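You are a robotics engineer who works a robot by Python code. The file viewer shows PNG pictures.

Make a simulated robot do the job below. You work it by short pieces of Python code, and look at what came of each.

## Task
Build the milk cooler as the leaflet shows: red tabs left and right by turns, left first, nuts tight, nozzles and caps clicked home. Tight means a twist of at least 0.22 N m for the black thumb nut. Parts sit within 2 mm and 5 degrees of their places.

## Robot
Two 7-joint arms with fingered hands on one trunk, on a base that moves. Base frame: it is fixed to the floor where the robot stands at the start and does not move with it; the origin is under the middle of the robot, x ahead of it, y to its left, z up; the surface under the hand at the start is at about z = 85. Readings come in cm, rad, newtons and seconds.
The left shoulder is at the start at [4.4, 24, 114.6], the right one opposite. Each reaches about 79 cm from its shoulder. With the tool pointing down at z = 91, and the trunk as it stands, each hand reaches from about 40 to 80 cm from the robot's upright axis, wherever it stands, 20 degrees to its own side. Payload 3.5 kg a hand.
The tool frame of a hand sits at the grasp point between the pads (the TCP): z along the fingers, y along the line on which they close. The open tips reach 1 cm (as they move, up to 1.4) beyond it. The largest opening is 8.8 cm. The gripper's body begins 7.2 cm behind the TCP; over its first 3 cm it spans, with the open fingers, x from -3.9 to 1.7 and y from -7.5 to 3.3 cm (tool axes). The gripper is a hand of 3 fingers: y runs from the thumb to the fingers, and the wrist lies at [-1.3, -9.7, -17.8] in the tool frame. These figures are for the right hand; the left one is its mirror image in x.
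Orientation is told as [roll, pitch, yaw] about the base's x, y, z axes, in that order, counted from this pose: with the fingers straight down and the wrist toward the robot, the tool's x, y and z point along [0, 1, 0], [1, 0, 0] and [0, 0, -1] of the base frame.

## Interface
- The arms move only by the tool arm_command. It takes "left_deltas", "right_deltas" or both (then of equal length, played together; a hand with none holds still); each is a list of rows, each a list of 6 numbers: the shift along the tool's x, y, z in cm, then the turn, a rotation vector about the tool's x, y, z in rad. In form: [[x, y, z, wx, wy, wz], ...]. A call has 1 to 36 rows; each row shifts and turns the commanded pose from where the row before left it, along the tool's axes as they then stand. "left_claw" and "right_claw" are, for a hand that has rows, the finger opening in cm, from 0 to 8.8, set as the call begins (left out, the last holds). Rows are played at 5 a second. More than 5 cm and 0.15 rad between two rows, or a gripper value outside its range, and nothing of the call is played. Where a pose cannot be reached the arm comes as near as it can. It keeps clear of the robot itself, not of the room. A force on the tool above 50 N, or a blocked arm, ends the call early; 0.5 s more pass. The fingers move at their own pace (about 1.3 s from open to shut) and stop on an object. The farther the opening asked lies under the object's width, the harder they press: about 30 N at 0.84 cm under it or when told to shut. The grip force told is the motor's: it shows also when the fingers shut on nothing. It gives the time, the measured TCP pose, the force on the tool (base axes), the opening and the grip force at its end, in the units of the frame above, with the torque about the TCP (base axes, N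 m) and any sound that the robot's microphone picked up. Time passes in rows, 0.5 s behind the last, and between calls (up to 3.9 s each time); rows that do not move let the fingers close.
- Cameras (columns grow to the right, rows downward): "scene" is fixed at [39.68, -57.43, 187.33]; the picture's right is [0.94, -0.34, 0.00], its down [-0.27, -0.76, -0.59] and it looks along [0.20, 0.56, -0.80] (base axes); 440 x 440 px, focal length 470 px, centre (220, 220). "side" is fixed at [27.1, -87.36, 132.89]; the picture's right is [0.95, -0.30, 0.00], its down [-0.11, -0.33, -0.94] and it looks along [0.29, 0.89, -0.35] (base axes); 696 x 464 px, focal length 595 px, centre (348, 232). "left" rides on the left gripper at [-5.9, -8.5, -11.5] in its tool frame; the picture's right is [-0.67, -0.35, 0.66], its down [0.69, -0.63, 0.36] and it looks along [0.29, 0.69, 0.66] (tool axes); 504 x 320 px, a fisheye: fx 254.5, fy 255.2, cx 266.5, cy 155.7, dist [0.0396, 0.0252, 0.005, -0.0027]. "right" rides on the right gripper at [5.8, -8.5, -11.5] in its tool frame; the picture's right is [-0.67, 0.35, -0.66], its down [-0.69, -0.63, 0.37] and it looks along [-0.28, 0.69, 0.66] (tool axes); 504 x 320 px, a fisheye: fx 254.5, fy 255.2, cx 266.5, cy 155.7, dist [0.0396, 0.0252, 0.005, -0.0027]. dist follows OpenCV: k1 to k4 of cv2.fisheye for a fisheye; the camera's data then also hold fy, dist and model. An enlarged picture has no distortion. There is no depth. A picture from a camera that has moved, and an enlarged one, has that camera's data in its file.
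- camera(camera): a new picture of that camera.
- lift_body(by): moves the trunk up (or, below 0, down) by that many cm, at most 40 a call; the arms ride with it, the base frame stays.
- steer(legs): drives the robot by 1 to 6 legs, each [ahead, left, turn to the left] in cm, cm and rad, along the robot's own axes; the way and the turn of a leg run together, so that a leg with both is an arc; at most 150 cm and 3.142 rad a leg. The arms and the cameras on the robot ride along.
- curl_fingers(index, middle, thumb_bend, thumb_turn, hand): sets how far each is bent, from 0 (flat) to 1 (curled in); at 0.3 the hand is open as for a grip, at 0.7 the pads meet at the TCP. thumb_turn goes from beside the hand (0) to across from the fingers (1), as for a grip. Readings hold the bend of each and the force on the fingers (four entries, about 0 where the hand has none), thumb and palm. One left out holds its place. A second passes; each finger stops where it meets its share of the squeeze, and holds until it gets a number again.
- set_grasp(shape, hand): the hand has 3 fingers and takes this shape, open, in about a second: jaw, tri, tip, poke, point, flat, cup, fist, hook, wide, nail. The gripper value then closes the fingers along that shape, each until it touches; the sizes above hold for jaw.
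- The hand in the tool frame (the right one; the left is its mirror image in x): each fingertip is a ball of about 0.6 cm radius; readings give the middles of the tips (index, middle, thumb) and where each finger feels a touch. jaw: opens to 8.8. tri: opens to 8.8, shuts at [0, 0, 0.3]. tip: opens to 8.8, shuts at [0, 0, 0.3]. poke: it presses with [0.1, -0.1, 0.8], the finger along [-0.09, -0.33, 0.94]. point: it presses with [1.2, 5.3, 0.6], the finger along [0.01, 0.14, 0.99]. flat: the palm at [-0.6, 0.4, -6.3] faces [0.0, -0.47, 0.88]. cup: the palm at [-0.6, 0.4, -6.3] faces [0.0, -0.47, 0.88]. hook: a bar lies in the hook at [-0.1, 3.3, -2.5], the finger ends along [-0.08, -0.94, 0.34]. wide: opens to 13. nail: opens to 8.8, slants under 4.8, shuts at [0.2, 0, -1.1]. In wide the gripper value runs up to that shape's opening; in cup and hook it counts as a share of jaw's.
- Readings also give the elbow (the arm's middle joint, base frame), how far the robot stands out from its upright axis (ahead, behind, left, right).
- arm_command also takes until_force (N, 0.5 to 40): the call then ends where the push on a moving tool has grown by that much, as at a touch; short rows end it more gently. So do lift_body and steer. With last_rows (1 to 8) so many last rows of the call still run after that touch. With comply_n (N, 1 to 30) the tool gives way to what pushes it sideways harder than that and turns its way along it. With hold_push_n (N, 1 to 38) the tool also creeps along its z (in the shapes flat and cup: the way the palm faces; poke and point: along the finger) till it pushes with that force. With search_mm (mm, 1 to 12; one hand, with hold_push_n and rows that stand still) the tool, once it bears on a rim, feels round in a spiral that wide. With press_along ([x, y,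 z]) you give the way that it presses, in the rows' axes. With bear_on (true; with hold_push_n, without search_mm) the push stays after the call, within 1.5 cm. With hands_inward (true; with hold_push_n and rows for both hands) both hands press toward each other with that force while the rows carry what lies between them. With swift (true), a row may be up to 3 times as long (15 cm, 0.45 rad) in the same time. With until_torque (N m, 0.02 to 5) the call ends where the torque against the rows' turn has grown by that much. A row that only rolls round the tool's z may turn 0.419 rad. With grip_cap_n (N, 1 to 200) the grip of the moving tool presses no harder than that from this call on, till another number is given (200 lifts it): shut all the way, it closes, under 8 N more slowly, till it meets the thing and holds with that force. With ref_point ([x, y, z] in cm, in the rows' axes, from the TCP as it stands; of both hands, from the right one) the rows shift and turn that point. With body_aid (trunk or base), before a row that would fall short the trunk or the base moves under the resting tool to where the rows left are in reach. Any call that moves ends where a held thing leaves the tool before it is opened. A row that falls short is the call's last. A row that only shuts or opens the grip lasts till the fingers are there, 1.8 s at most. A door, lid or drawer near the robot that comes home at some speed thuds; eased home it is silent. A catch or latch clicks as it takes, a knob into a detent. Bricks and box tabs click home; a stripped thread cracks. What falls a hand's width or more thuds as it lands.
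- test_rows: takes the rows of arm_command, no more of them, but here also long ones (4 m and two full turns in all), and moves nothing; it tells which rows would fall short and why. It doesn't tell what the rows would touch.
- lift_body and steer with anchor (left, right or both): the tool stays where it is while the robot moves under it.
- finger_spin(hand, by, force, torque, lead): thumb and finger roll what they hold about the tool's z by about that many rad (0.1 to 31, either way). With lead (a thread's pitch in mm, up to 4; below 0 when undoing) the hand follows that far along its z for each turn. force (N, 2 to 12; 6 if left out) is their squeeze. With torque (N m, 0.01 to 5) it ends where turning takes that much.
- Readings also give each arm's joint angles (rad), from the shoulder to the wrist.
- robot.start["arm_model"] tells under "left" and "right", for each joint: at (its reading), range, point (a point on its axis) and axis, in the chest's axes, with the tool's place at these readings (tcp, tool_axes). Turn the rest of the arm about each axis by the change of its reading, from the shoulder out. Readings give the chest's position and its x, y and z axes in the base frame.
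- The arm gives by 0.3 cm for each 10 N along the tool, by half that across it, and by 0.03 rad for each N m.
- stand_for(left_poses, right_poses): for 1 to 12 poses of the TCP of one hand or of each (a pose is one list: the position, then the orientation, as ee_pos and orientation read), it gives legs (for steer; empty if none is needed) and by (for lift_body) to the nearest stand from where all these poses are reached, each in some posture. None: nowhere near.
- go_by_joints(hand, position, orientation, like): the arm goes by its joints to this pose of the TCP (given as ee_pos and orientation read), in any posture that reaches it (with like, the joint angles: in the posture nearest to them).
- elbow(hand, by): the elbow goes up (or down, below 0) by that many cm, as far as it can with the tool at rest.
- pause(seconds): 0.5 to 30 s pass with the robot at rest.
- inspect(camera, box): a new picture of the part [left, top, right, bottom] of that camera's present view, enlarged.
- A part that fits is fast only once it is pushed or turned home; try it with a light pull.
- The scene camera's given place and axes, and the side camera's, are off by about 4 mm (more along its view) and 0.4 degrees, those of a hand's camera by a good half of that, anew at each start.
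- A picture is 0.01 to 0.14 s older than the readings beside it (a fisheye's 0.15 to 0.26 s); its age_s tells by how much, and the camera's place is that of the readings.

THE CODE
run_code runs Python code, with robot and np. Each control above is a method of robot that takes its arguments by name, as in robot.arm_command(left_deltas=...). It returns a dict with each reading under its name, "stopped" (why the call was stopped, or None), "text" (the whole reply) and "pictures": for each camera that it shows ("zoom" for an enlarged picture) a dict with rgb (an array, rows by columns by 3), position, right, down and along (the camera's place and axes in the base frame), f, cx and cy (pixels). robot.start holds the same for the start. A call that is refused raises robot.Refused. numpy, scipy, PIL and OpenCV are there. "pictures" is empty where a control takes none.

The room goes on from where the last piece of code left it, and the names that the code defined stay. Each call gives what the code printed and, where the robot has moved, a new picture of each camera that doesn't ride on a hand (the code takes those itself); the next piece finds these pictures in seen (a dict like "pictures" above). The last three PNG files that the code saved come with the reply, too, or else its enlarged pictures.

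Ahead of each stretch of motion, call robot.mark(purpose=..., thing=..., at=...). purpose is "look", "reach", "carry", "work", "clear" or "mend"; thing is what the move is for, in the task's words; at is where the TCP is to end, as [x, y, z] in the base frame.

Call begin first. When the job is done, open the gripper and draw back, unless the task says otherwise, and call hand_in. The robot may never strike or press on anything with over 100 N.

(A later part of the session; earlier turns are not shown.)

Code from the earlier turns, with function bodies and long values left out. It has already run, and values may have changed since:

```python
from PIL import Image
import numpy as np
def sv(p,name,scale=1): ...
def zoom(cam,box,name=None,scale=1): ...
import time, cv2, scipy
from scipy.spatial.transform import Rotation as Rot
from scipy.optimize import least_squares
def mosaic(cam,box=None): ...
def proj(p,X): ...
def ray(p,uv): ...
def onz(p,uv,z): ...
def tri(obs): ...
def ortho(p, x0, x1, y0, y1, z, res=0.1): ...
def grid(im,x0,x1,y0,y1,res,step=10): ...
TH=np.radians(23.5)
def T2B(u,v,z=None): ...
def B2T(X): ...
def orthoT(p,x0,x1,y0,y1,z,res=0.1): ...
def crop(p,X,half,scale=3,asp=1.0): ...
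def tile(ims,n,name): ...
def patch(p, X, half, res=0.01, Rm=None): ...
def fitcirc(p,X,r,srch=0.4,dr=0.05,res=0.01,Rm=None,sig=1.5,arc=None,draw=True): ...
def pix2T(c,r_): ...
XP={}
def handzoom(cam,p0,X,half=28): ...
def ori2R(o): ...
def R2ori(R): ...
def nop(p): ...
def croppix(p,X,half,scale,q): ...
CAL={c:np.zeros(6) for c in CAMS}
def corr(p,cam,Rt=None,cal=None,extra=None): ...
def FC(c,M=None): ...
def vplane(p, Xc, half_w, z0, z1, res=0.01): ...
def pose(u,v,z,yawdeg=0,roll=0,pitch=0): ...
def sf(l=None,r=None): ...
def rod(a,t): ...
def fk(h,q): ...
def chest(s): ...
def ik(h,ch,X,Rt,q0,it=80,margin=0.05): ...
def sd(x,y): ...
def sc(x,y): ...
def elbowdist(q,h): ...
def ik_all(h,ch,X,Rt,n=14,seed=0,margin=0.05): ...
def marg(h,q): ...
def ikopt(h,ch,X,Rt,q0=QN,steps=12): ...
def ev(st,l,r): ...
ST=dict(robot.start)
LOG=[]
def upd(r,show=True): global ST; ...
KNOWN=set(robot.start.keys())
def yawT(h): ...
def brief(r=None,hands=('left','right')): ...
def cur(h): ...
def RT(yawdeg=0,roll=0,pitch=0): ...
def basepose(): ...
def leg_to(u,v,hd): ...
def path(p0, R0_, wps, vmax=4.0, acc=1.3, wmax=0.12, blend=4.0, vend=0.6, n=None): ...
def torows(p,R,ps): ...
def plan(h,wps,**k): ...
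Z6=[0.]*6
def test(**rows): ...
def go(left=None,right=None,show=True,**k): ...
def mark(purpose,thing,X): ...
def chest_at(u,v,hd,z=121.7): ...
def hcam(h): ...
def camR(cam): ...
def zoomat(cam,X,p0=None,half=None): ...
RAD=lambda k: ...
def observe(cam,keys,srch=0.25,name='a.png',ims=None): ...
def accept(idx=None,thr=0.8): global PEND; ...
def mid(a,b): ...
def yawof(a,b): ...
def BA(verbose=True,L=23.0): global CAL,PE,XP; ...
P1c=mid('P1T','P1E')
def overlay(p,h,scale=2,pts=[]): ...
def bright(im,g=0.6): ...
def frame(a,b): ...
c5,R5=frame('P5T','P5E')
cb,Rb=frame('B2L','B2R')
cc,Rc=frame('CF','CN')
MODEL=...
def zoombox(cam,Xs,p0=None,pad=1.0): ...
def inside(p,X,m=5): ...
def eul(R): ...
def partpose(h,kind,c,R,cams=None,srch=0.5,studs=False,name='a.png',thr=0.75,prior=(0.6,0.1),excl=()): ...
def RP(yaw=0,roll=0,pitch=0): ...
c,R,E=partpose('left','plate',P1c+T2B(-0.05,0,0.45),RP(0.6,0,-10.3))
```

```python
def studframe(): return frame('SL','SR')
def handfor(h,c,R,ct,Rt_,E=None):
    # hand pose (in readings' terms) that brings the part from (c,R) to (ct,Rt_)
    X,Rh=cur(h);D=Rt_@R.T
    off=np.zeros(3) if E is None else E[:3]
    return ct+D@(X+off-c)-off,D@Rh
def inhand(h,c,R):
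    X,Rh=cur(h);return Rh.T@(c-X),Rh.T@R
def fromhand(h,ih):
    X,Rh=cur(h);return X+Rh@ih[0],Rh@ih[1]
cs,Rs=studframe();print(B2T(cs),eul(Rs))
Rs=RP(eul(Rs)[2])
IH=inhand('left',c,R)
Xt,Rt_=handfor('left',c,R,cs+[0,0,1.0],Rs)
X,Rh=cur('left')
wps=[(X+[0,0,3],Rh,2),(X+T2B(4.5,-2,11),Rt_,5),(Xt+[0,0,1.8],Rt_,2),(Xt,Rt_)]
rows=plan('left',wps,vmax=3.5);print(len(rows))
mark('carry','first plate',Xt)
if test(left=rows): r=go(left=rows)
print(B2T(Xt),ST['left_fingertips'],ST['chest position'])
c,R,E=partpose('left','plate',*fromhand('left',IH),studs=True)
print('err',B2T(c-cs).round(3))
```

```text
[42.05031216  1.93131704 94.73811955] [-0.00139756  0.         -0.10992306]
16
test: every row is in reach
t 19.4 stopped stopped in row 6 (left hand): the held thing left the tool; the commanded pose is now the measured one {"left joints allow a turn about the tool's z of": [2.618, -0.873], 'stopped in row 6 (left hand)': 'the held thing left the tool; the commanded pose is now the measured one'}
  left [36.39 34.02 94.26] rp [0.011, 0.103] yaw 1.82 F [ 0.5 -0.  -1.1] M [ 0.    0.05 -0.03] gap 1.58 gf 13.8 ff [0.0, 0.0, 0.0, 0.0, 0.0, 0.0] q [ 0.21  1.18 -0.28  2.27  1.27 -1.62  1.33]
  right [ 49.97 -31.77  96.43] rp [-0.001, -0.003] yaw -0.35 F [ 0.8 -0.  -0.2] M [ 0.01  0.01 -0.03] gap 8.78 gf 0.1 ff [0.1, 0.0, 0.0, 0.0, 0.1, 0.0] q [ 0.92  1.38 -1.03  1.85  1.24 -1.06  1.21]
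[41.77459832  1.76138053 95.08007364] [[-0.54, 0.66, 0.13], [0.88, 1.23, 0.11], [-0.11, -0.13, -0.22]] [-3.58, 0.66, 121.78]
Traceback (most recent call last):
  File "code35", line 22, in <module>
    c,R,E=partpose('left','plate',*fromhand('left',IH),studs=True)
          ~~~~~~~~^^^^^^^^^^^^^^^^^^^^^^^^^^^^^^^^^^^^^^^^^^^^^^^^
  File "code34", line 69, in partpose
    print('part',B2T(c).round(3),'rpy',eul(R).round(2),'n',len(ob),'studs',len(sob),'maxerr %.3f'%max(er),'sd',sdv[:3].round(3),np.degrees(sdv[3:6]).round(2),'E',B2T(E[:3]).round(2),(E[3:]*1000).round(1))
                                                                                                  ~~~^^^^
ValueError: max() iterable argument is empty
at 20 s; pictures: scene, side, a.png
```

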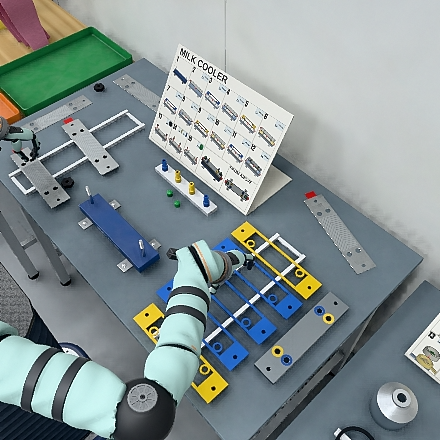

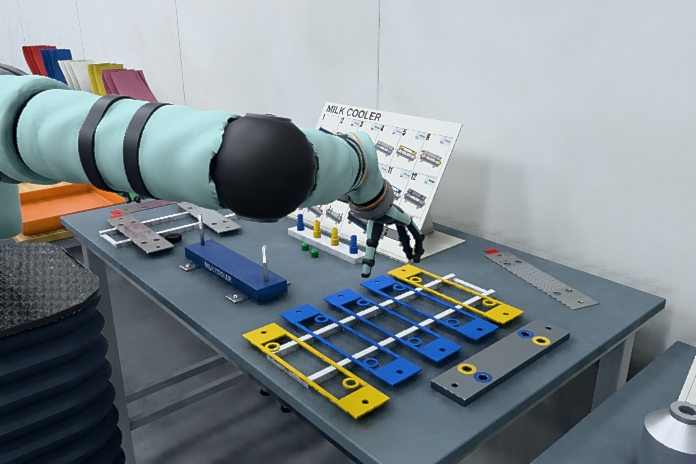

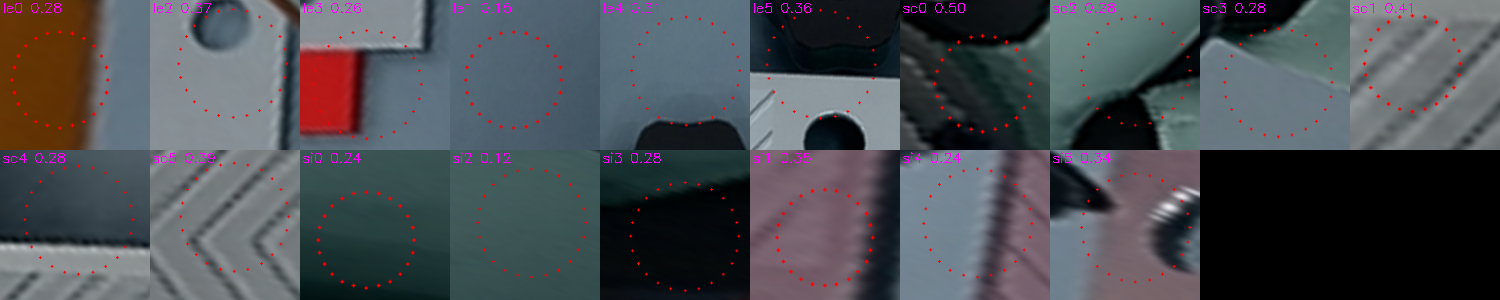

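```python
print(LOG[-1]['text'][:1500])
Mx={'scene':mosaic('scene',[0,90,150,240])}
Image.fromarray(grid(orthoT(FC('scene',Mx),25,75,10,62,86.4,0.05),25,75,10,62,0.05,5)).save('a.png')
sv(zoom('side',[85,190,205,270]),'b.png',2)
sv(hcam('left'),'c.png',2)
```

```text
time_s: 19.4
left_ee_pos: [19.81, 45.71, 94.26]
left_orientation: [0.011, 0.103, 0.442]
left_force: [0.5, 0.2, -1.1]
left_moment: [-0.02, 0.05, -0.03]
left_finger_gap: 1.58
left_gripper_force: 13.8
left_shape: jaw
left_bend: [0.71, 0.66, 0.79, 1.0]
left_finger forces: [0.0, 0.0, 0.0, 0.0, 0.0, 0.0]
left_fingertips: [[-0.54, 0.66, 0.13], [0.88, 1.23, 0.11], [-0.11, -0.13, -0.22]]
left_joint angles: [0.213, 1.183, -0.278, 2.267, 1.267, -1.618, 1.326]
left_elbow: [-14.97, 51.59, 109.82]
right_ee_pos: [58.49, -9.21, 96.43]
right_orientation: [-0.001, -0.003, 0.404]
right_force: [0.7, 0.3, -0.2]
right_moment: [0.01, 0.01, -0.03]
right_finger_gap: 8.78
right_gripper_force: 0.1
right_shape: jaw
right_bend: [0.3, 0.3, 0.3, 0.97]
right_finger forces: [0.1, 0.0, 0.0, 0.0, 0.1, 0.0]
right_fingertips: [[0.46, 4.92, 0.15], [-0.89, 4.93, 0.29], [0.06, -4.99, 0.04]]
right_joint angles: [0.923, 1.379, -1.028, 1.85, 1.237, -1.058, 1.208]
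right_elbow: [34.56, -37.53, 120.35]
left joints allow a turn about the tool's z of: [2.618, -0.873]
trunk travel left (down, up): [-29.3, 16.1]
robot x, y, heading: [-2.92, 0.69, 0.42]
stands out: [58.4, 26.0, 59.0, 57.2]
chest position: [-3.58, 0.66, 121.78]
chest axes: [[0.9108, 0.4068, -0.0708], [-0.4078, 0.9131, -0.0006], [0.0644, 0.0294, 0.9975]]
stopped in row 6 (left hand): the held thing left the tool; the commanded pose is now the measured one
at 20 s; pictures: a.png, b.png, c.png
```

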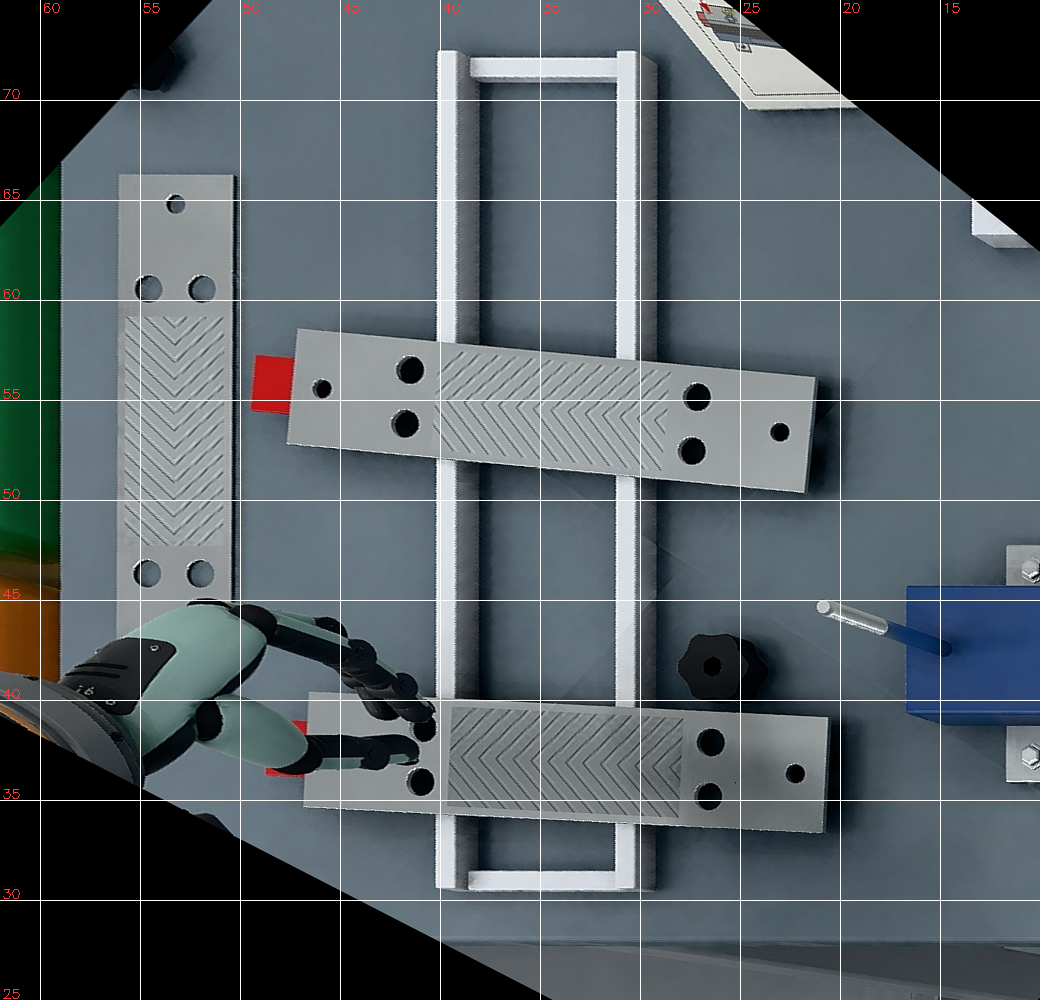

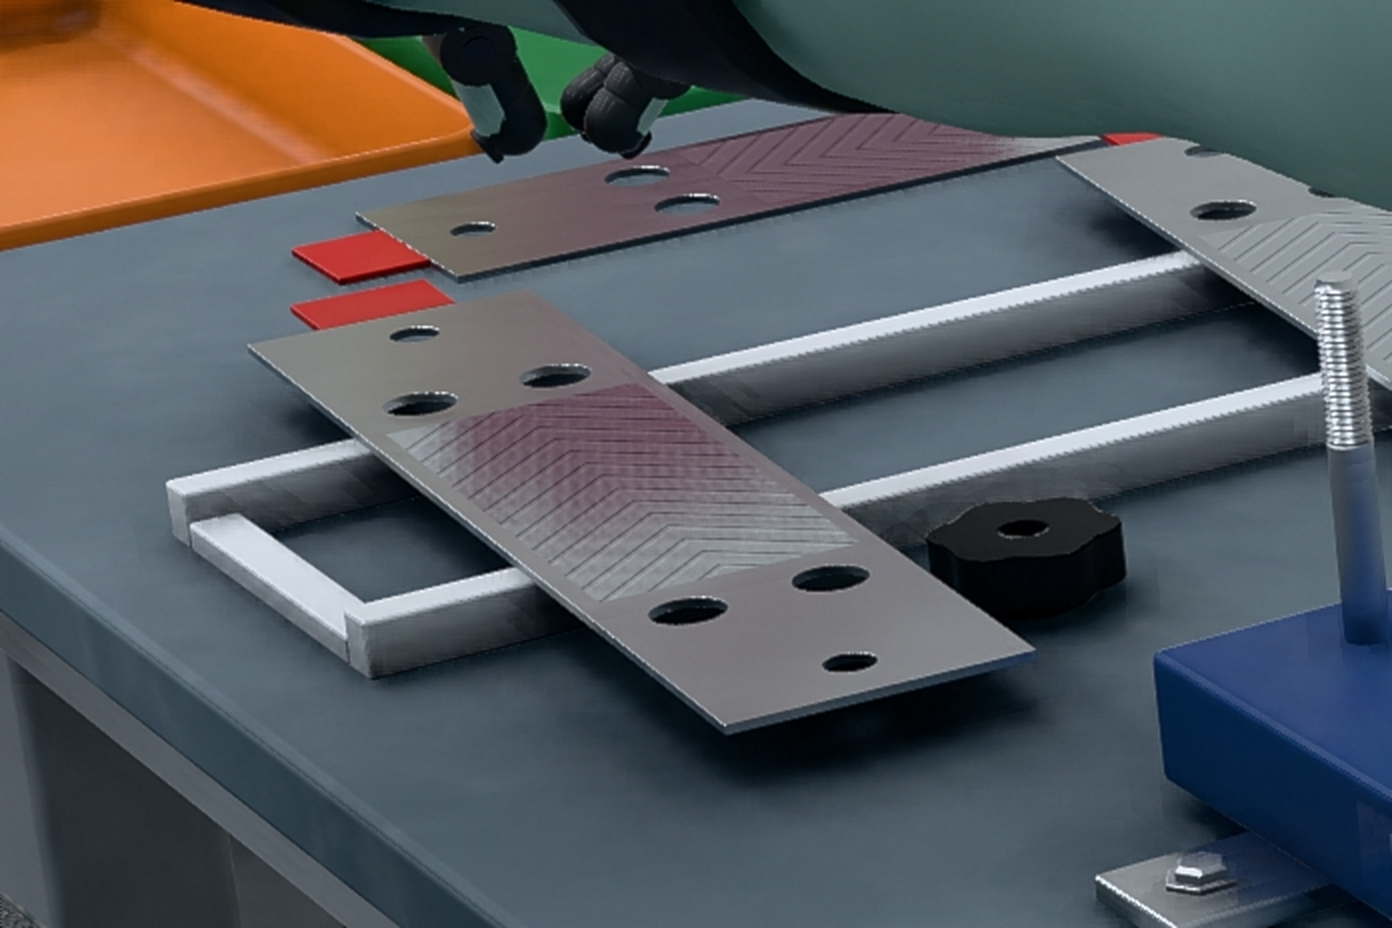

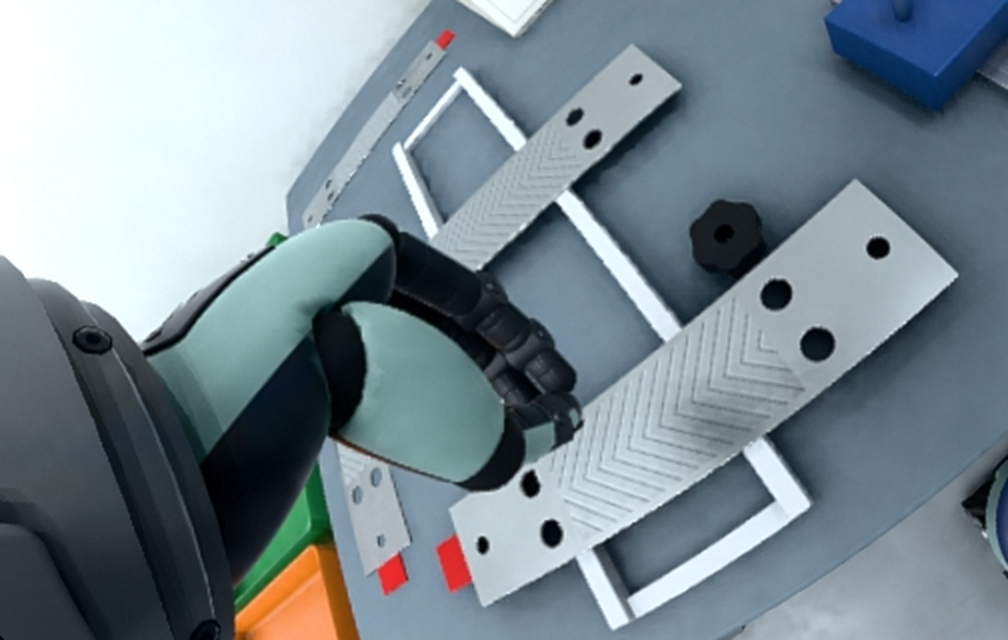

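```python
c,R,E=partpose('left','plate',T2B(36.9,33.8,86.43),RP(-2.8),name=None)
P1c,P1R=c,RP(eul(R)[2]);P1yaw=eul(R)[2]
X=P1c+[0,0,3.5]
mark('mend','first plate',X)
r=upd(robot.set_grasp(shape='nail',hand='left'));print(ST['left_fingertips'],ST['left_bend'])
r=go(left=plan('left',[(X,RT(P1yaw))],vmax=1.5),left_claw=4.8);print(ST['left_fingertips'],ST['left_bend'])
Image.fromarray(bright(overlay(corr(zoomat('side',X+[0,0,1],half=24),'side'),'left'))).save('b.png')
sv(hcam('left'),'c.png',2)
```

```text
part [36.875 33.681 86.427] rpy [ 0.   -0.03 -2.85] n 17 studs 0 maxerr 0.015 sd [0.004 0.015 0.009] [0.08 0.19 0.02] E [-0.02 -0.    0.05] [-0.  -0.1 -0.6]
t 20.7 stopped None {}
  left [36.54 33.93 94.16] rp [0.013, 0.105] yaw 1.82 F [-0.1 -0.4 -0.5] M [-0.01 -0.01 -0.04] gap 8.01 gf 0.0 ff [0.0, 0.1, 0.1, 0.0, 0.1, 0.0] q [ 0.21  1.18 -0.28  2.26  1.27 -1.62  1.33]
  right [ 50.12 -31.79  96.41] rp [-0.001, -0.002] yaw -0.35 F [ 0.1 -0.4  0.2] M [-0.   -0.01 -0.02] gap 8.78 gf 0.0 ff [0.0, 0.0, 0.1, 0.0, 0.0, 0.0] q [ 0.92  1.38 -1.03  1.85  1.24 -1.06  1.21]
[[-0.09, 4.59, 0.31], [0.72, -0.46, -3.82], [0.05, -4.61, 0.22]] [0.33, 0.92, 0.32, 0.97]
t 22.1 stopped None {"left joints allow a turn about the tool's z of": [4.887, -1.745]}
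  left [36.85 33.64 89.94] rp [0.0, -0.004] yaw -2.82 F [ 0.1  0.3 -0.2] M [ 0.02 -0.01 -0.01] gap 4.74 gf 0.0 ff [0.1, 0.1, 0.1, 0.0, 0.0, 0.1] q [ 0.07  1.09 -0.28  2.22  0.99 -1.36  1.12]
  right [ 50.13 -31.79  96.4 ] rp [-0.001, -0.002] yaw -0.35 F [ 0.1  0.3 -1.2] M [-0.03  0.    0.02] gap 8.78 gf 0.1 ff [0.0, 0.0, 0.0, 0.1, 0.1, 0.1] q [ 0.92  1.38 -1.03  1.85  1.24 -1.06  1.21]
[[0.04, 2.89, -1.05], [0.76, -0.24, -3.99], [-0.05, -3.1, -0.98]] [0.56, 0.93, 0.38, 1.0]
at 22 s; pictures: scene, side, b.png, c.png
```

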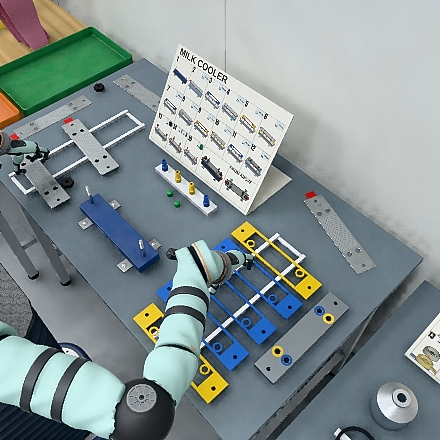

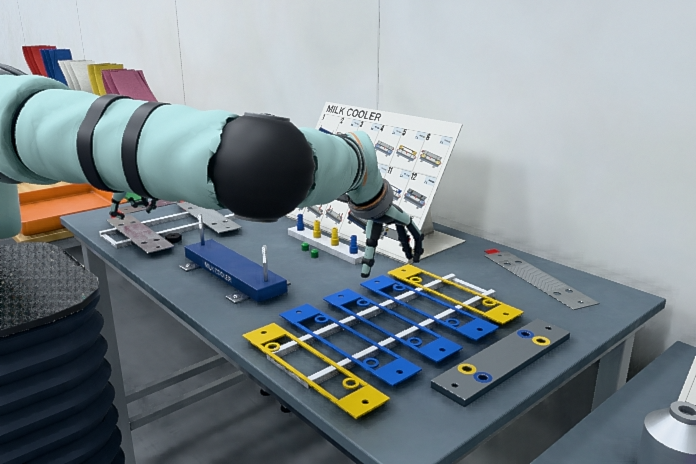

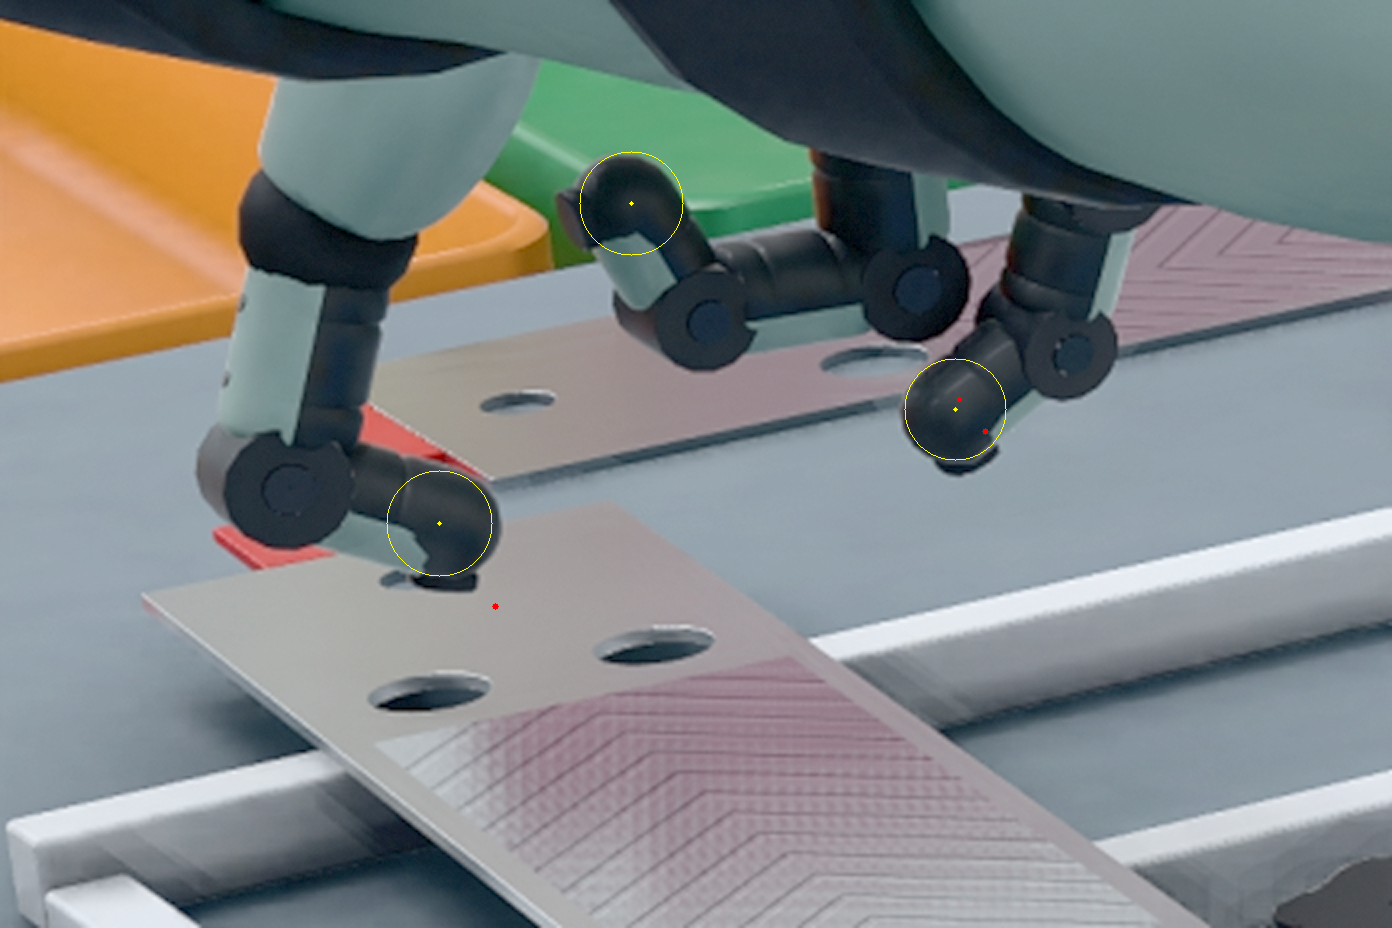

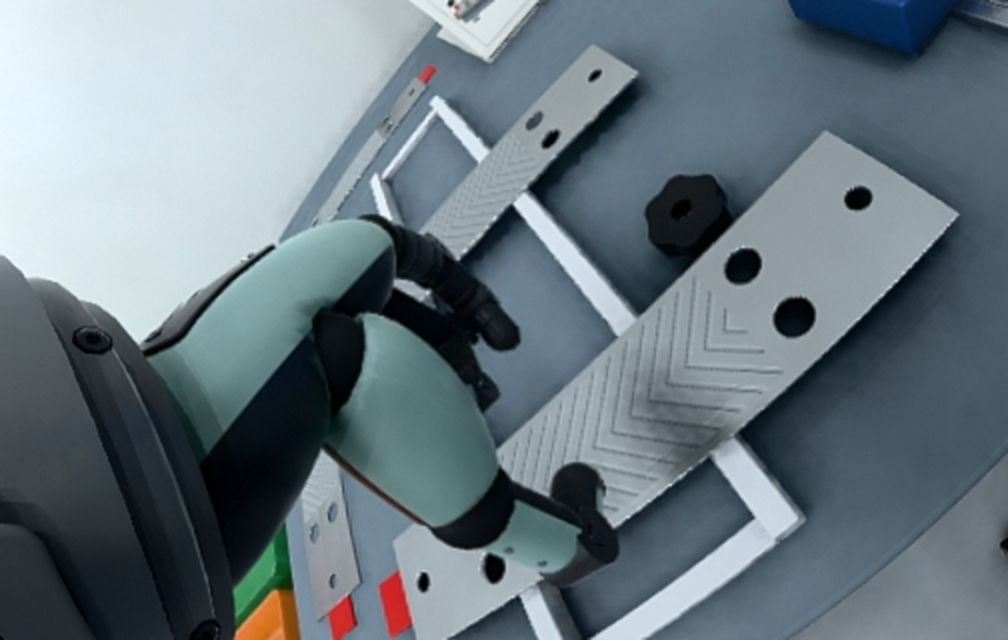

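```python
ST.pop('left_touch',None)
X,R=cur('left')
def tipview(p,h,i,half=1.6,res=0.004):
    X,R=cur(h);P=X+R@np.array(ST[h+'_fingertips'][i]);Rm=np.stack([-R[:,2],-R[:,1],R[:,0]],1)
    im,_=patch(p,P,half,res,Rm);im=bright(im,0.5).copy();n=im.shape[0]//2
    cv2.circle(im,(n,n),int(0.6/res),(255,255,0),1)
    for a in np.arange(-1.4,1.5,0.2):
        cv2.line(im,(n+int(a/res),n-4),(n+int(a/res),n+4),(255,0,0),1);cv2.line(im,(n-4,n+int(a/res)),(n+4,n+int(a/res)),(255,0,0),1)
    return im
p=corr(zoomat('side',X+[0,0,1]),'side')
tile([tipview(p,'left',2),tipview(p,'left',0)],2,'a.png')
p0=hcam('left');ims=[]
for i in(2,0):
    q=zoomat('left',X+R@np.array(ST['left_fingertips'][i]),p0,half=28);ims.append(bright(overlay(corr(q,'left',R),'left',1.5),0.5))
tile(ims,2,'b.png')
```

```text
at 22 s; pictures: a.png, b.png
```

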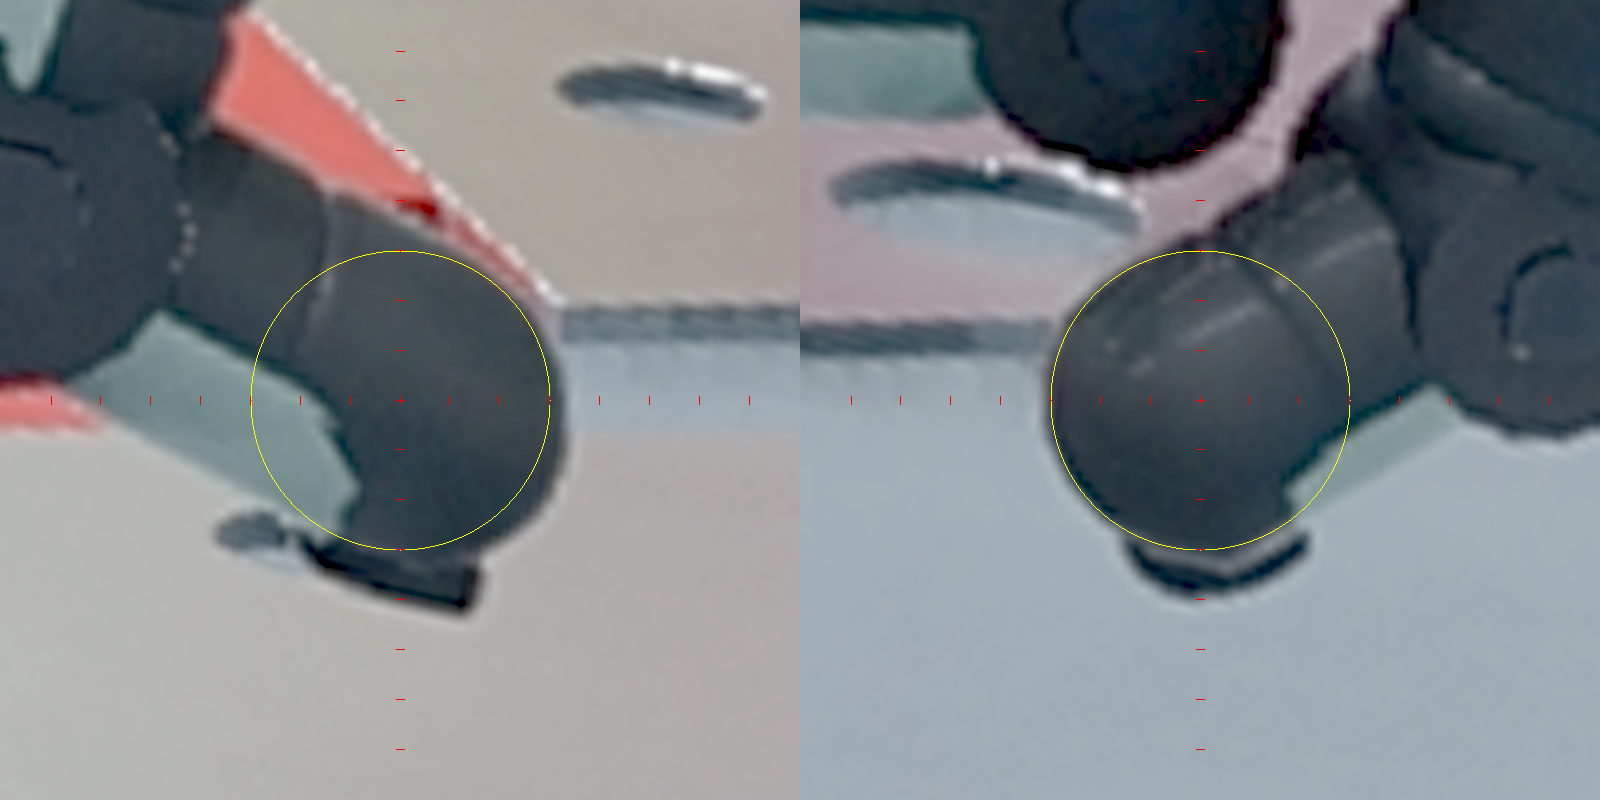

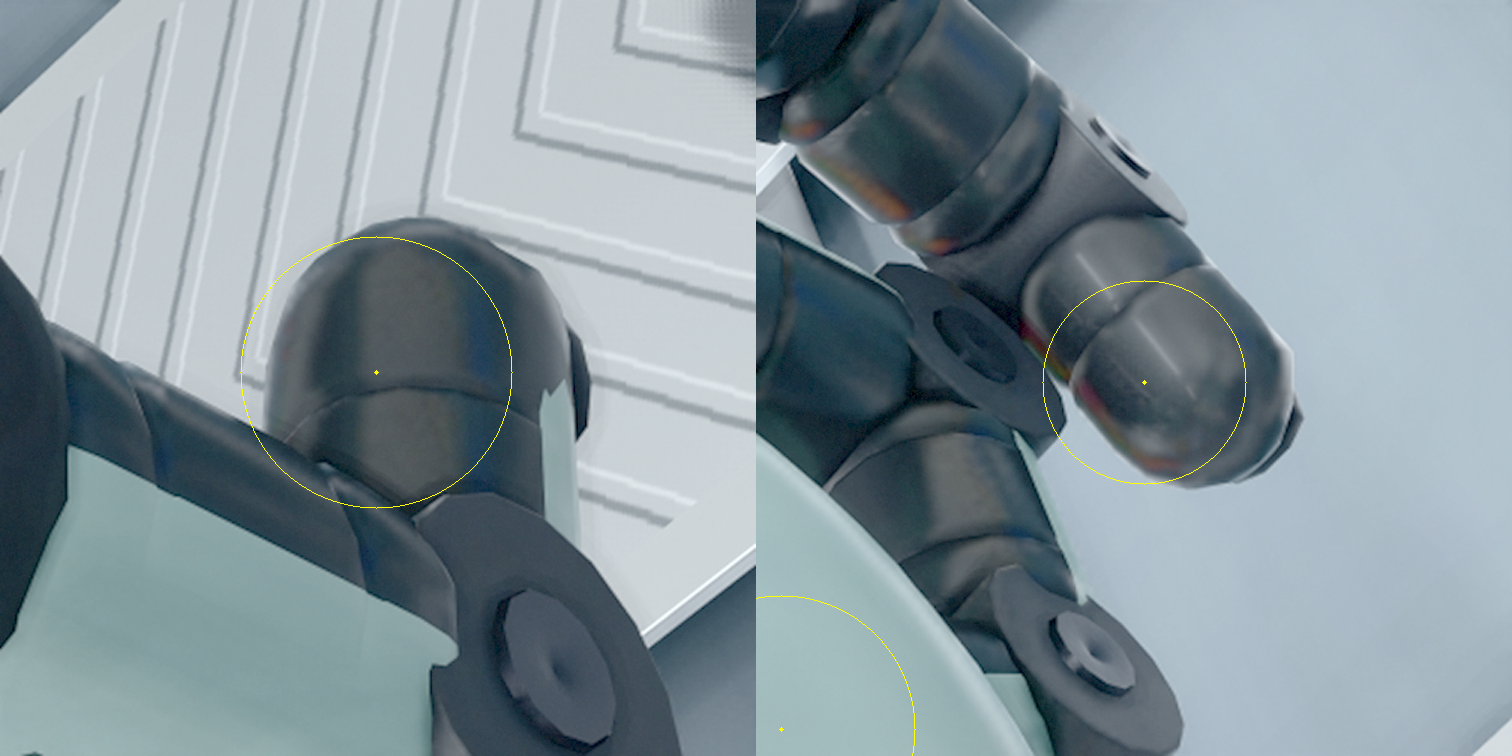

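```python
BALL=[]
def ballobs(h,cam,idx,srch=0.35,arcs=None):
    X,R=cur(h);p0=hcam(cam) if cam in('left','right') else None;ims=[];out=[]
    for i in idx:
        t=np.array(ST[h+'_fingertips'][i]);P=X+R@t
        p=zoomat(cam,P,p0,half=30 if p0 else None);q=corr(p,cam,camR(cam))
        d=P-q['position'];d/=np.linalg.norm(d)
        a=R[:,2]*0.6+R[:,1]*(0.8 if i==2 else -0.8)*(1 if ST[h+'_shape']=='nail' else 0.35);a=a-d*(a@d);a/=np.linalg.norm(a)
        Rm=np.stack([-a,np.cross(-d,-a),-d],1)   # tip direction points down in the patch
        Xc,r_,im,s=fitcirc(q,P,0.61,srch=srch,dr=0.04,res=0.01,Rm=Rm,arc=(-0.15,np.pi+0.15))
        im=bright(im,0.6).copy();cv2.putText(im,'%s %s%d r%.2f s%.2f'%(cam[:2],h[0],i,r_,s),(2,12),0,0.45,(255,0,255),1);ims.append(im)
        print(cam,h,i,'off(tool)',(R.T@(Xc-P)).round(2),round(r_,2),round(s,2))
        out.append(dict(cam=cam,P=P,pos=p['position'],d=ray(p,proj(q,Xc)),Rt=camR(cam),sig=0.05 if cam==h else 0.09))
    return out,ims
o1,i1=ballobs('left','left',[0,2]);o2,i2=ballobs('left','side',[0,1,2]);o3,i3=ballobs('right','right',[0,1,2]);o4,i4=ballobs('right','side',[0,1,2]);o5,i5=ballobs('right','scene',[0,1,2])
tile(i1+i2+i3+i4+i5,7,'a.png')
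```

```text
left left 0 off(tool) [-0.15 -0.11  0.21] 0.56 1.27
left left 2 off(tool) [-0.13 -0.08  0.12] 0.66 1.3
side left 0 off(tool) [-0.01 -0.01  0.05] 0.59 1.17
side left 1 off(tool) [ 0.16 -0.4  -0.11] 0.55 0.59
side left 2 off(tool) [-0.01 -0.    0.02] 0.64 1.04
right right 0 off(tool) [-0.12 -0.13  0.09] 0.57 1.2
right right 1 off(tool) [-0.19 -0.13  0.04] 0.56 1.04
right right 2 off(tool) [-0.16 -0.22 -0.01] 0.67 0.94
side right 0 off(tool) [-0.11  0.01  0.16] 0.57 1.36
side right 1 off(tool) [-0.2   0.11  0.12] 0.6 1.14
side right 2 off(tool) [ 0.02  0.2  -0.32] 0.6 1.04
scene right 0 off(tool) [-0.18 -0.06  0.1 ] 0.56 0.92
scene right 1 off(tool) [-0.25 -0.    0.1 ] 0.57 1.17
scene right 2 off(tool) [-0.19  0.03  0.07] 0.54 1.04
at 22 s; pictures: a.png
```

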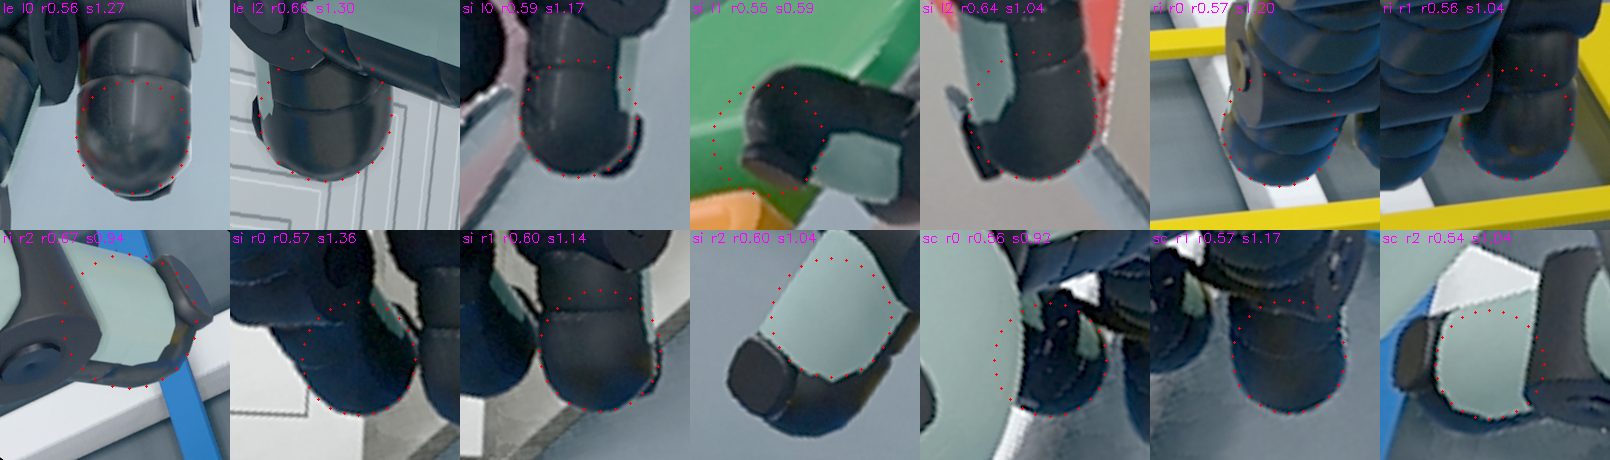

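```python
BALL=o1+[o2[0],o2[2],o3[0],o3[1],o4[0],o4[1],o5[1]]
def ballres(X,C):
    r=[]
    for o in BALL:
        x=C[o['cam']];d=Rot.from_rotvec(o['Rt']@x[3:]).apply(o['d']);r.append(np.cross(o['P']-o['pos']-o['Rt']@x[:3],d)/o['sig'])
    return np.concatenate(r)
EXTRA=[ballres]
BA()
print((ballres(None,CAL).reshape(-1,3)*np.array([o['sig'] for o in BALL])[:,None]).round(2))
c,R,E=partpose('left','plate',P1c+T2B(0,0.2,0),P1R,name='a.png')
print(inhand('left',c-E[:3],R)[0],{k:B2T(XP[k]).round(2).tolist() for k in['P3T','P3E','B2L','B2R']})
```

```text
cost 19.3
scene [-0.13 -0.01 -0.1 ] [0.31 0.04 0.27] rms 0.007
side [-0.34  0.15  0.1 ] [ 0.06 -0.06 -0.14] rms 0.006
left [-0.07  0.1  -0.14] [-0.1  -0.04  0.13] rms 0.009
right [ 0.29  0.2  -0.12] [-0.01  0.15  0.06] rms 0.012
[('right', 'P5T', 'right0', 0.023), ('right', 'P2E', 'right3.6', 0.021), ('right', 'P5E', 'right0', 0.021), ('left', 'N2', 'left0', 0.021)]
left0 [-0.03 -0.    0.03] [-0.4 -0.  -0.9]
left10.7 [-0.04  0.01 -0.05] [-0.3  0.2 -0.1]
left3.6 [ 0.01  0.02 -0.03] [0.2 0.2 0.7]
right0 [-0.09  0.07  0.02] [1.2 1.2 0. ]
right10.7 [ 0.09 -0.03 -0.08] [-0.2 -0.  -0.3]
right3.6 [-0.02 -0.01  0.03] [-0.  -0.9 -0.3]
SL [42.15 13.59 94.83]
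SR [42.09 -9.4  94.83]
[[-0.05  0.06  0.01]
 [ 0.02 -0.    0.01]
 [ 0.09  0.   -0.01]
 [ 0.12  0.   -0.02]
 [ 0.01  0.05  0.02]
 [-0.03 -0.02 -0.04]
 [-0.03  0.01 -0.  ]
 [-0.01 -0.05 -0.12]
 [-0.06 -0.06 -0.05]]
part [36.95 33.84 86.52] rpy [ 0.    0.04 -2.87] n 14 studs 0 maxerr 0.007 sd [0.005 0.015 0.01 ] [0.09 0.2  0.03] E [0.06 0.01 0.02] [ 0.3 -0.4 -0.8]
[0.197822   0.01837686 3.43704332] {'P3T': [42.48, 54.92, 85.31], 'P3E': [65.48, 54.8, 85.31], 'B2L': [50.18, -20.23, 86.58], 'B2R': [49.94, -43.22, 86.58]}
at 22 s; pictures: a.png
```

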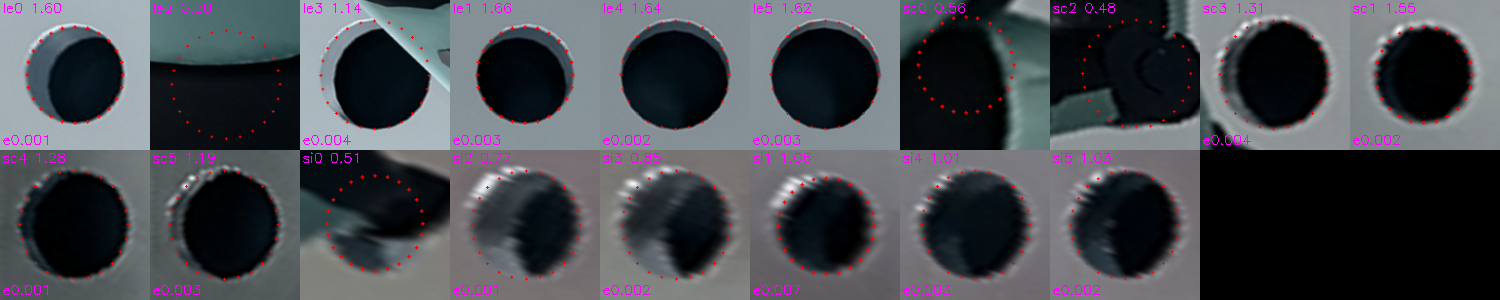

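```python
def upd(r,show=True):
    for k in [k for k in ST if k.endswith('_touch') or k.endswith('mean force')]: ST.pop(k)
    for k,v in r.items():
        if k not in('pictures',): ST[k]=v
    LOG.append({k:v for k,v in r.items() if k!='pictures'})
    if show: brief(r)
    return r
ACT=['left']
def brief(r=None,hands=None):
    print('t',ST['time_s'],'stopped',ST['stopped'],{k:v for k,v in (r or {}).items() if k not in KNOWN and 'joints allow' not in k and 'mean force' not in k and not k.startswith('stopped')})
    for h in hands or ACT:
        o=ST[h+'_orientation']
        print(' ',h,B2T(ST[h+'_ee_pos']).round(2),'rp',o[:2],'yaw %.2f'%yawT(h),'F',B2T(ST[h+'_force']).round(1),'meanF',B2T(ST[h+'_mean force']).round(2) if h+'_mean force' in ST else None,'M',B2T(ST[h+'_moment']).round(2),'gap',ST[h+'_finger_gap'],'gf',ST[h+'_gripper_force'],'ff',ST[h+'_finger forces'],'tips',ST[h+'_fingertips'],'q',np.round(ST[h+'_joint angles'],2))
P1c,P1yaw=c,eul(R)[2]
X=P1c-E[:3]+RP(P1yaw)@np.array([0,0.3,0.155])
mark('mend','first plate',X)
r=upd(robot.set_grasp(shape='jaw',hand='left'),False)
r=go(left=plan('left',[(X,RT(P1yaw))],vmax=1.2),left_claw=6.9);print(B2T(X))
r=go(left=[Z6],left_claw=0,grip_cap_n=8)
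c,R,E=partpose('left','plate',P1c,RP(P1yaw),name='a.png',srch=0.3);IH=inhand('left',c-E[:3],R);print(IH[0])
```

```text
t 24.4 stopped None {}
  left [36.99 34.15 86.77] rp [0.0, -0.003] yaw -2.82 F [-0.1  0.1 -0.5] meanF None M [-0.   -0.03  0.01] gap 7.12 gf 0.0 ff [0.0, 0.1, 0.0, 0.1, 0.0, 0.0] tips [[-0.59, 3.91, 0.44], [0.88, 4.03, 0.3], [0.0, -3.68, 0.29]] q [ 0.04  1.04 -0.32  2.15  0.9  -1.27  1.05]
[36.90555611 34.13203755 86.65805768]
t 25.7 stopped None {'left_touch': [[-0.42, 2.87, 0.4], [0.9, 2.91, 0.36], [-0.01, -2.89, 0.28]]}
  left [36.97 34.15 86.77] rp [0.0, -0.003] yaw -2.82 F [-1.2 -0.2 -0.2] meanF [-0.03  0.12  0.06] M [0.03 0.02 0.  ] gap 5.56 gf 8.2 ff [1.7, 1.6, 0.0, 0.0, 4.3, 0.0] tips [[-0.57, 3.26, 0.36], [0.9, 3.3, 0.41], [0.0, -3.42, 0.27]] q [ 0.04  1.04 -0.32  2.15  0.9  -1.27  1.05]
part [36.851 33.853 86.528] rpy [ 0.06  0.04 -3.04] n 11 studs 0 maxerr 0.005 sd [0.015 0.018 0.02 ] [0.14 0.25 0.1 ] E [-0.03  0.03  0.01] [ 0.1  0.1 -0.1]
[-0.33016439 -0.07812386  0.25161139]
at 26 s; pictures: scene, side, a.png
```

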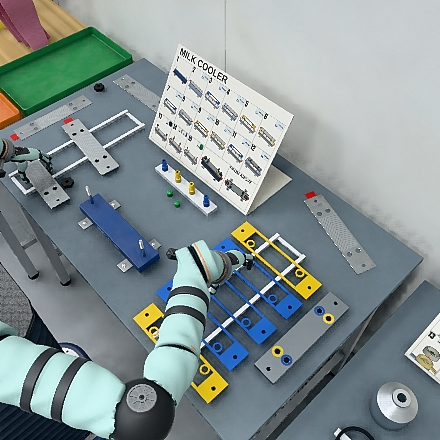

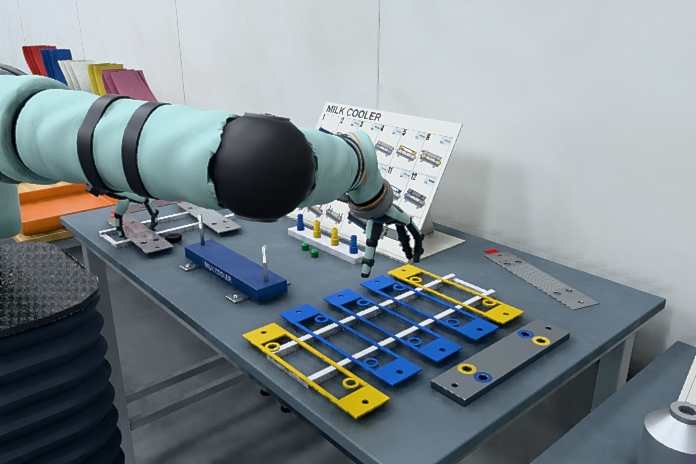

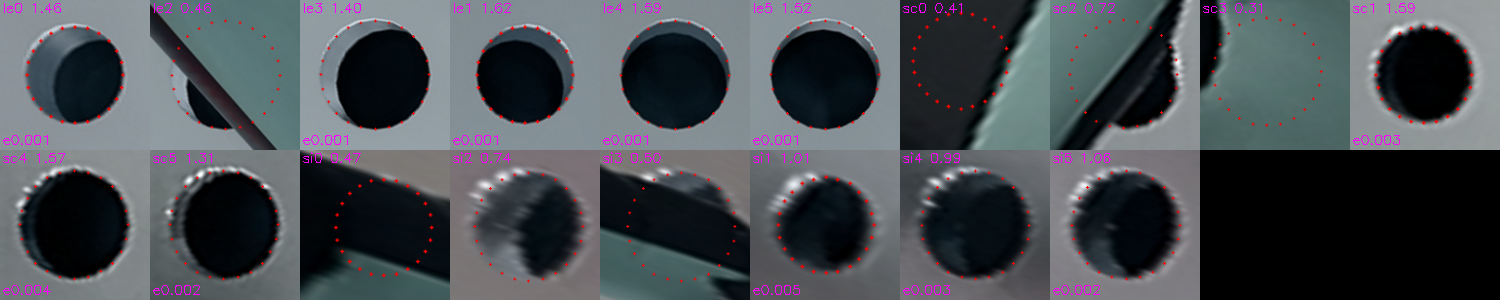

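```python
X,Rh=cur('left')
mark('carry','first plate',X+[0,0,1.2])
r=go(left=[[0,0,-0.4,0,0,0],[0,0,-0.8,0,0,0],Z6,Z6,Z6])
c,R,E=partpose('left','plate',*fromhand('left',IH),name='a.png',srch=0.4);IH=inhand('left',c-E[:3],R);print(IH[0])
```

```text
t 26.9 stopped stopped in row 4 (left hand): the held thing left the tool; the commanded pose is now the measured one {}
  left [37.07 34.2  87.81] rp [0.0, -0.003] yaw -2.82 F [-0.6  0.1 -0.6] meanF [-0.43 -0.13  0.67] M [-0.01  0.02  0.01] gap 3.04 gf 0.0 ff [0.0, 0.0, 0.0, 0.1, 0.0, 0.1] tips [[-0.53, 1.96, 0.29], [0.87, 2.02, 0.31], [-0.06, -2.0, 0.13]] q [ 0.05  1.06 -0.3   2.17  0.93 -1.29  1.07]
Traceback (most recent call last):
  File "code42", line 5, in <module>
    c,R,E=partpose('left','plate',*fromhand('left',IH),name='a.png',srch=0.4);IH=inhand('left',c-E[:3],R);print(IH[0])
          ~~~~~~~~^^^^^^^^^^^^^^^^^^^^^^^^^^^^^^^^^^^^^^^^^^^^^^^^^^^^^^^^^^^
  File "code34", line 69, in partpose
    print('part',B2T(c).round(3),'rpy',eul(R).round(2),'n',len(ob),'studs',len(sob),'maxerr %.3f'%max(er),'sd',sdv[:3].round(3),np.degrees(sdv[3:6]).round(2),'E',B2T(E[:3]).round(2),(E[3:]*1000).round(1))
                                                                                                  ~~~^^^^
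ValueError: max() iterable argument is empty
at 28 s; pictures: scene, side, a.png
```

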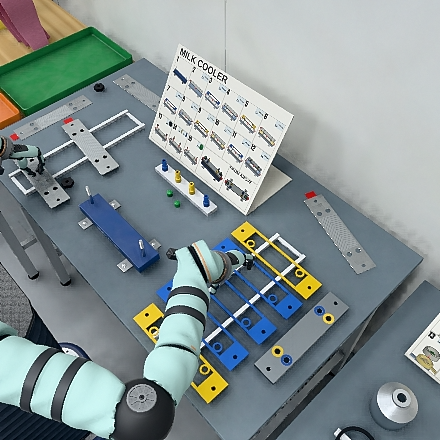

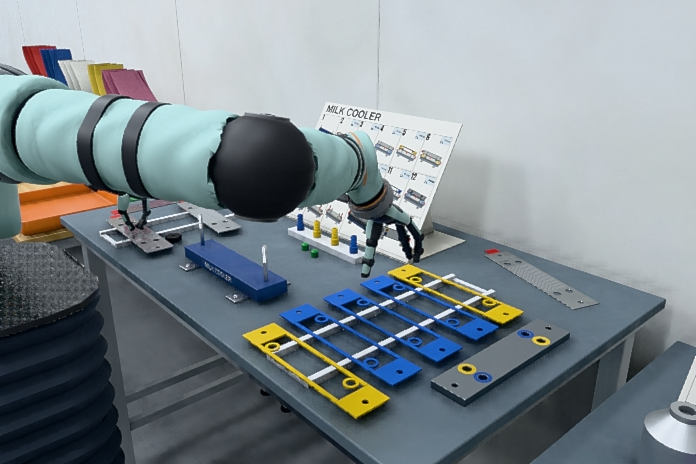

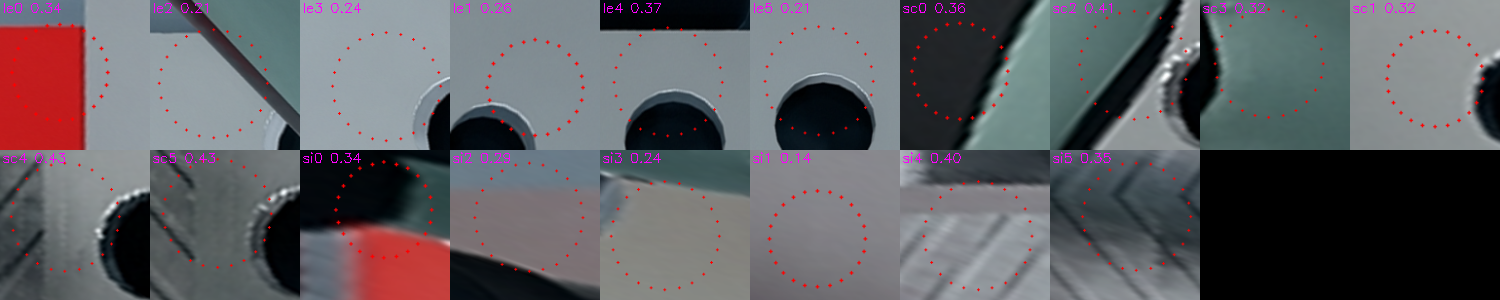

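```python
c,R,E=partpose('left','plate',P1c,RP(P1yaw),name=None,srch=0.5)
P1c,P1yaw=c,eul(R)[2]
X=P1c-E[:3]+RP(P1yaw)@np.array([0.1,0.3,-0.15])
mark('mend','first plate',X)
r=upd(robot.set_grasp(shape='nail',hand='left'),False)
rows=plan('left',[(X,RT(P1yaw))],vmax=0.6)
r=go(left=[Z6,Z6]+rows,left_claw=5.4)
r=go(left=[Z6]*4,hold_push_n=3)
def tips2(h,name='a.png',idx=(2,0)):
    X,R=cur(h);p=corr(zoomat('side',X+[0,0,0.5]),'side')
    tile([tipview(p,h,i) for i in idx],len(idx),name)
tips2('left')
```

```text
part [36.893 33.849 86.521] rpy [ 0.03 -0.04 -2.96] n 14 studs 0 maxerr 0.009 sd [0.005 0.016 0.011] [0.09 0.2  0.03] E [ 0.02  0.09 -0.03] [ 0.1 -0.1  0.4]
t 31.6 stopped None {}
  left [36.9  34.03 86.35] rp [0.0, -0.003] yaw -2.82 F [-0.9  0.4 -0.1] meanF None M [-0.01  0.05  0.02] gap 5.46 gf 0.0 ff [0.0, 0.1, 0.0, 0.0, 0.0, 0.0] tips [[0.03, 3.3, -0.7], [0.8, -0.32, -4.05], [0.05, -3.21, -0.81]] q [ 0.04  1.03 -0.32  2.15  0.88 -1.27  1.05]
t 32.6 stopped None {}
  left [36.98 34.01 86.1 ] rp [0.0, -0.003] yaw -2.82 F [-0.1 -0.6  0.7] meanF [ 0.04  0.37 -0.19] M [-0.02  0.01 -0.03] gap 5.46 gf 0.2 ff [0.2, 0.0, 0.0, 0.0, 0.2, 0.0] tips [[0.01, 3.33, -0.69], [0.8, -0.32, -4.05], [0.05, -3.43, -0.82]] q [ 0.04  1.02 -0.33  2.14  0.87 -1.26  1.04]
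at 33 s; pictures: scene, side, a.png
```

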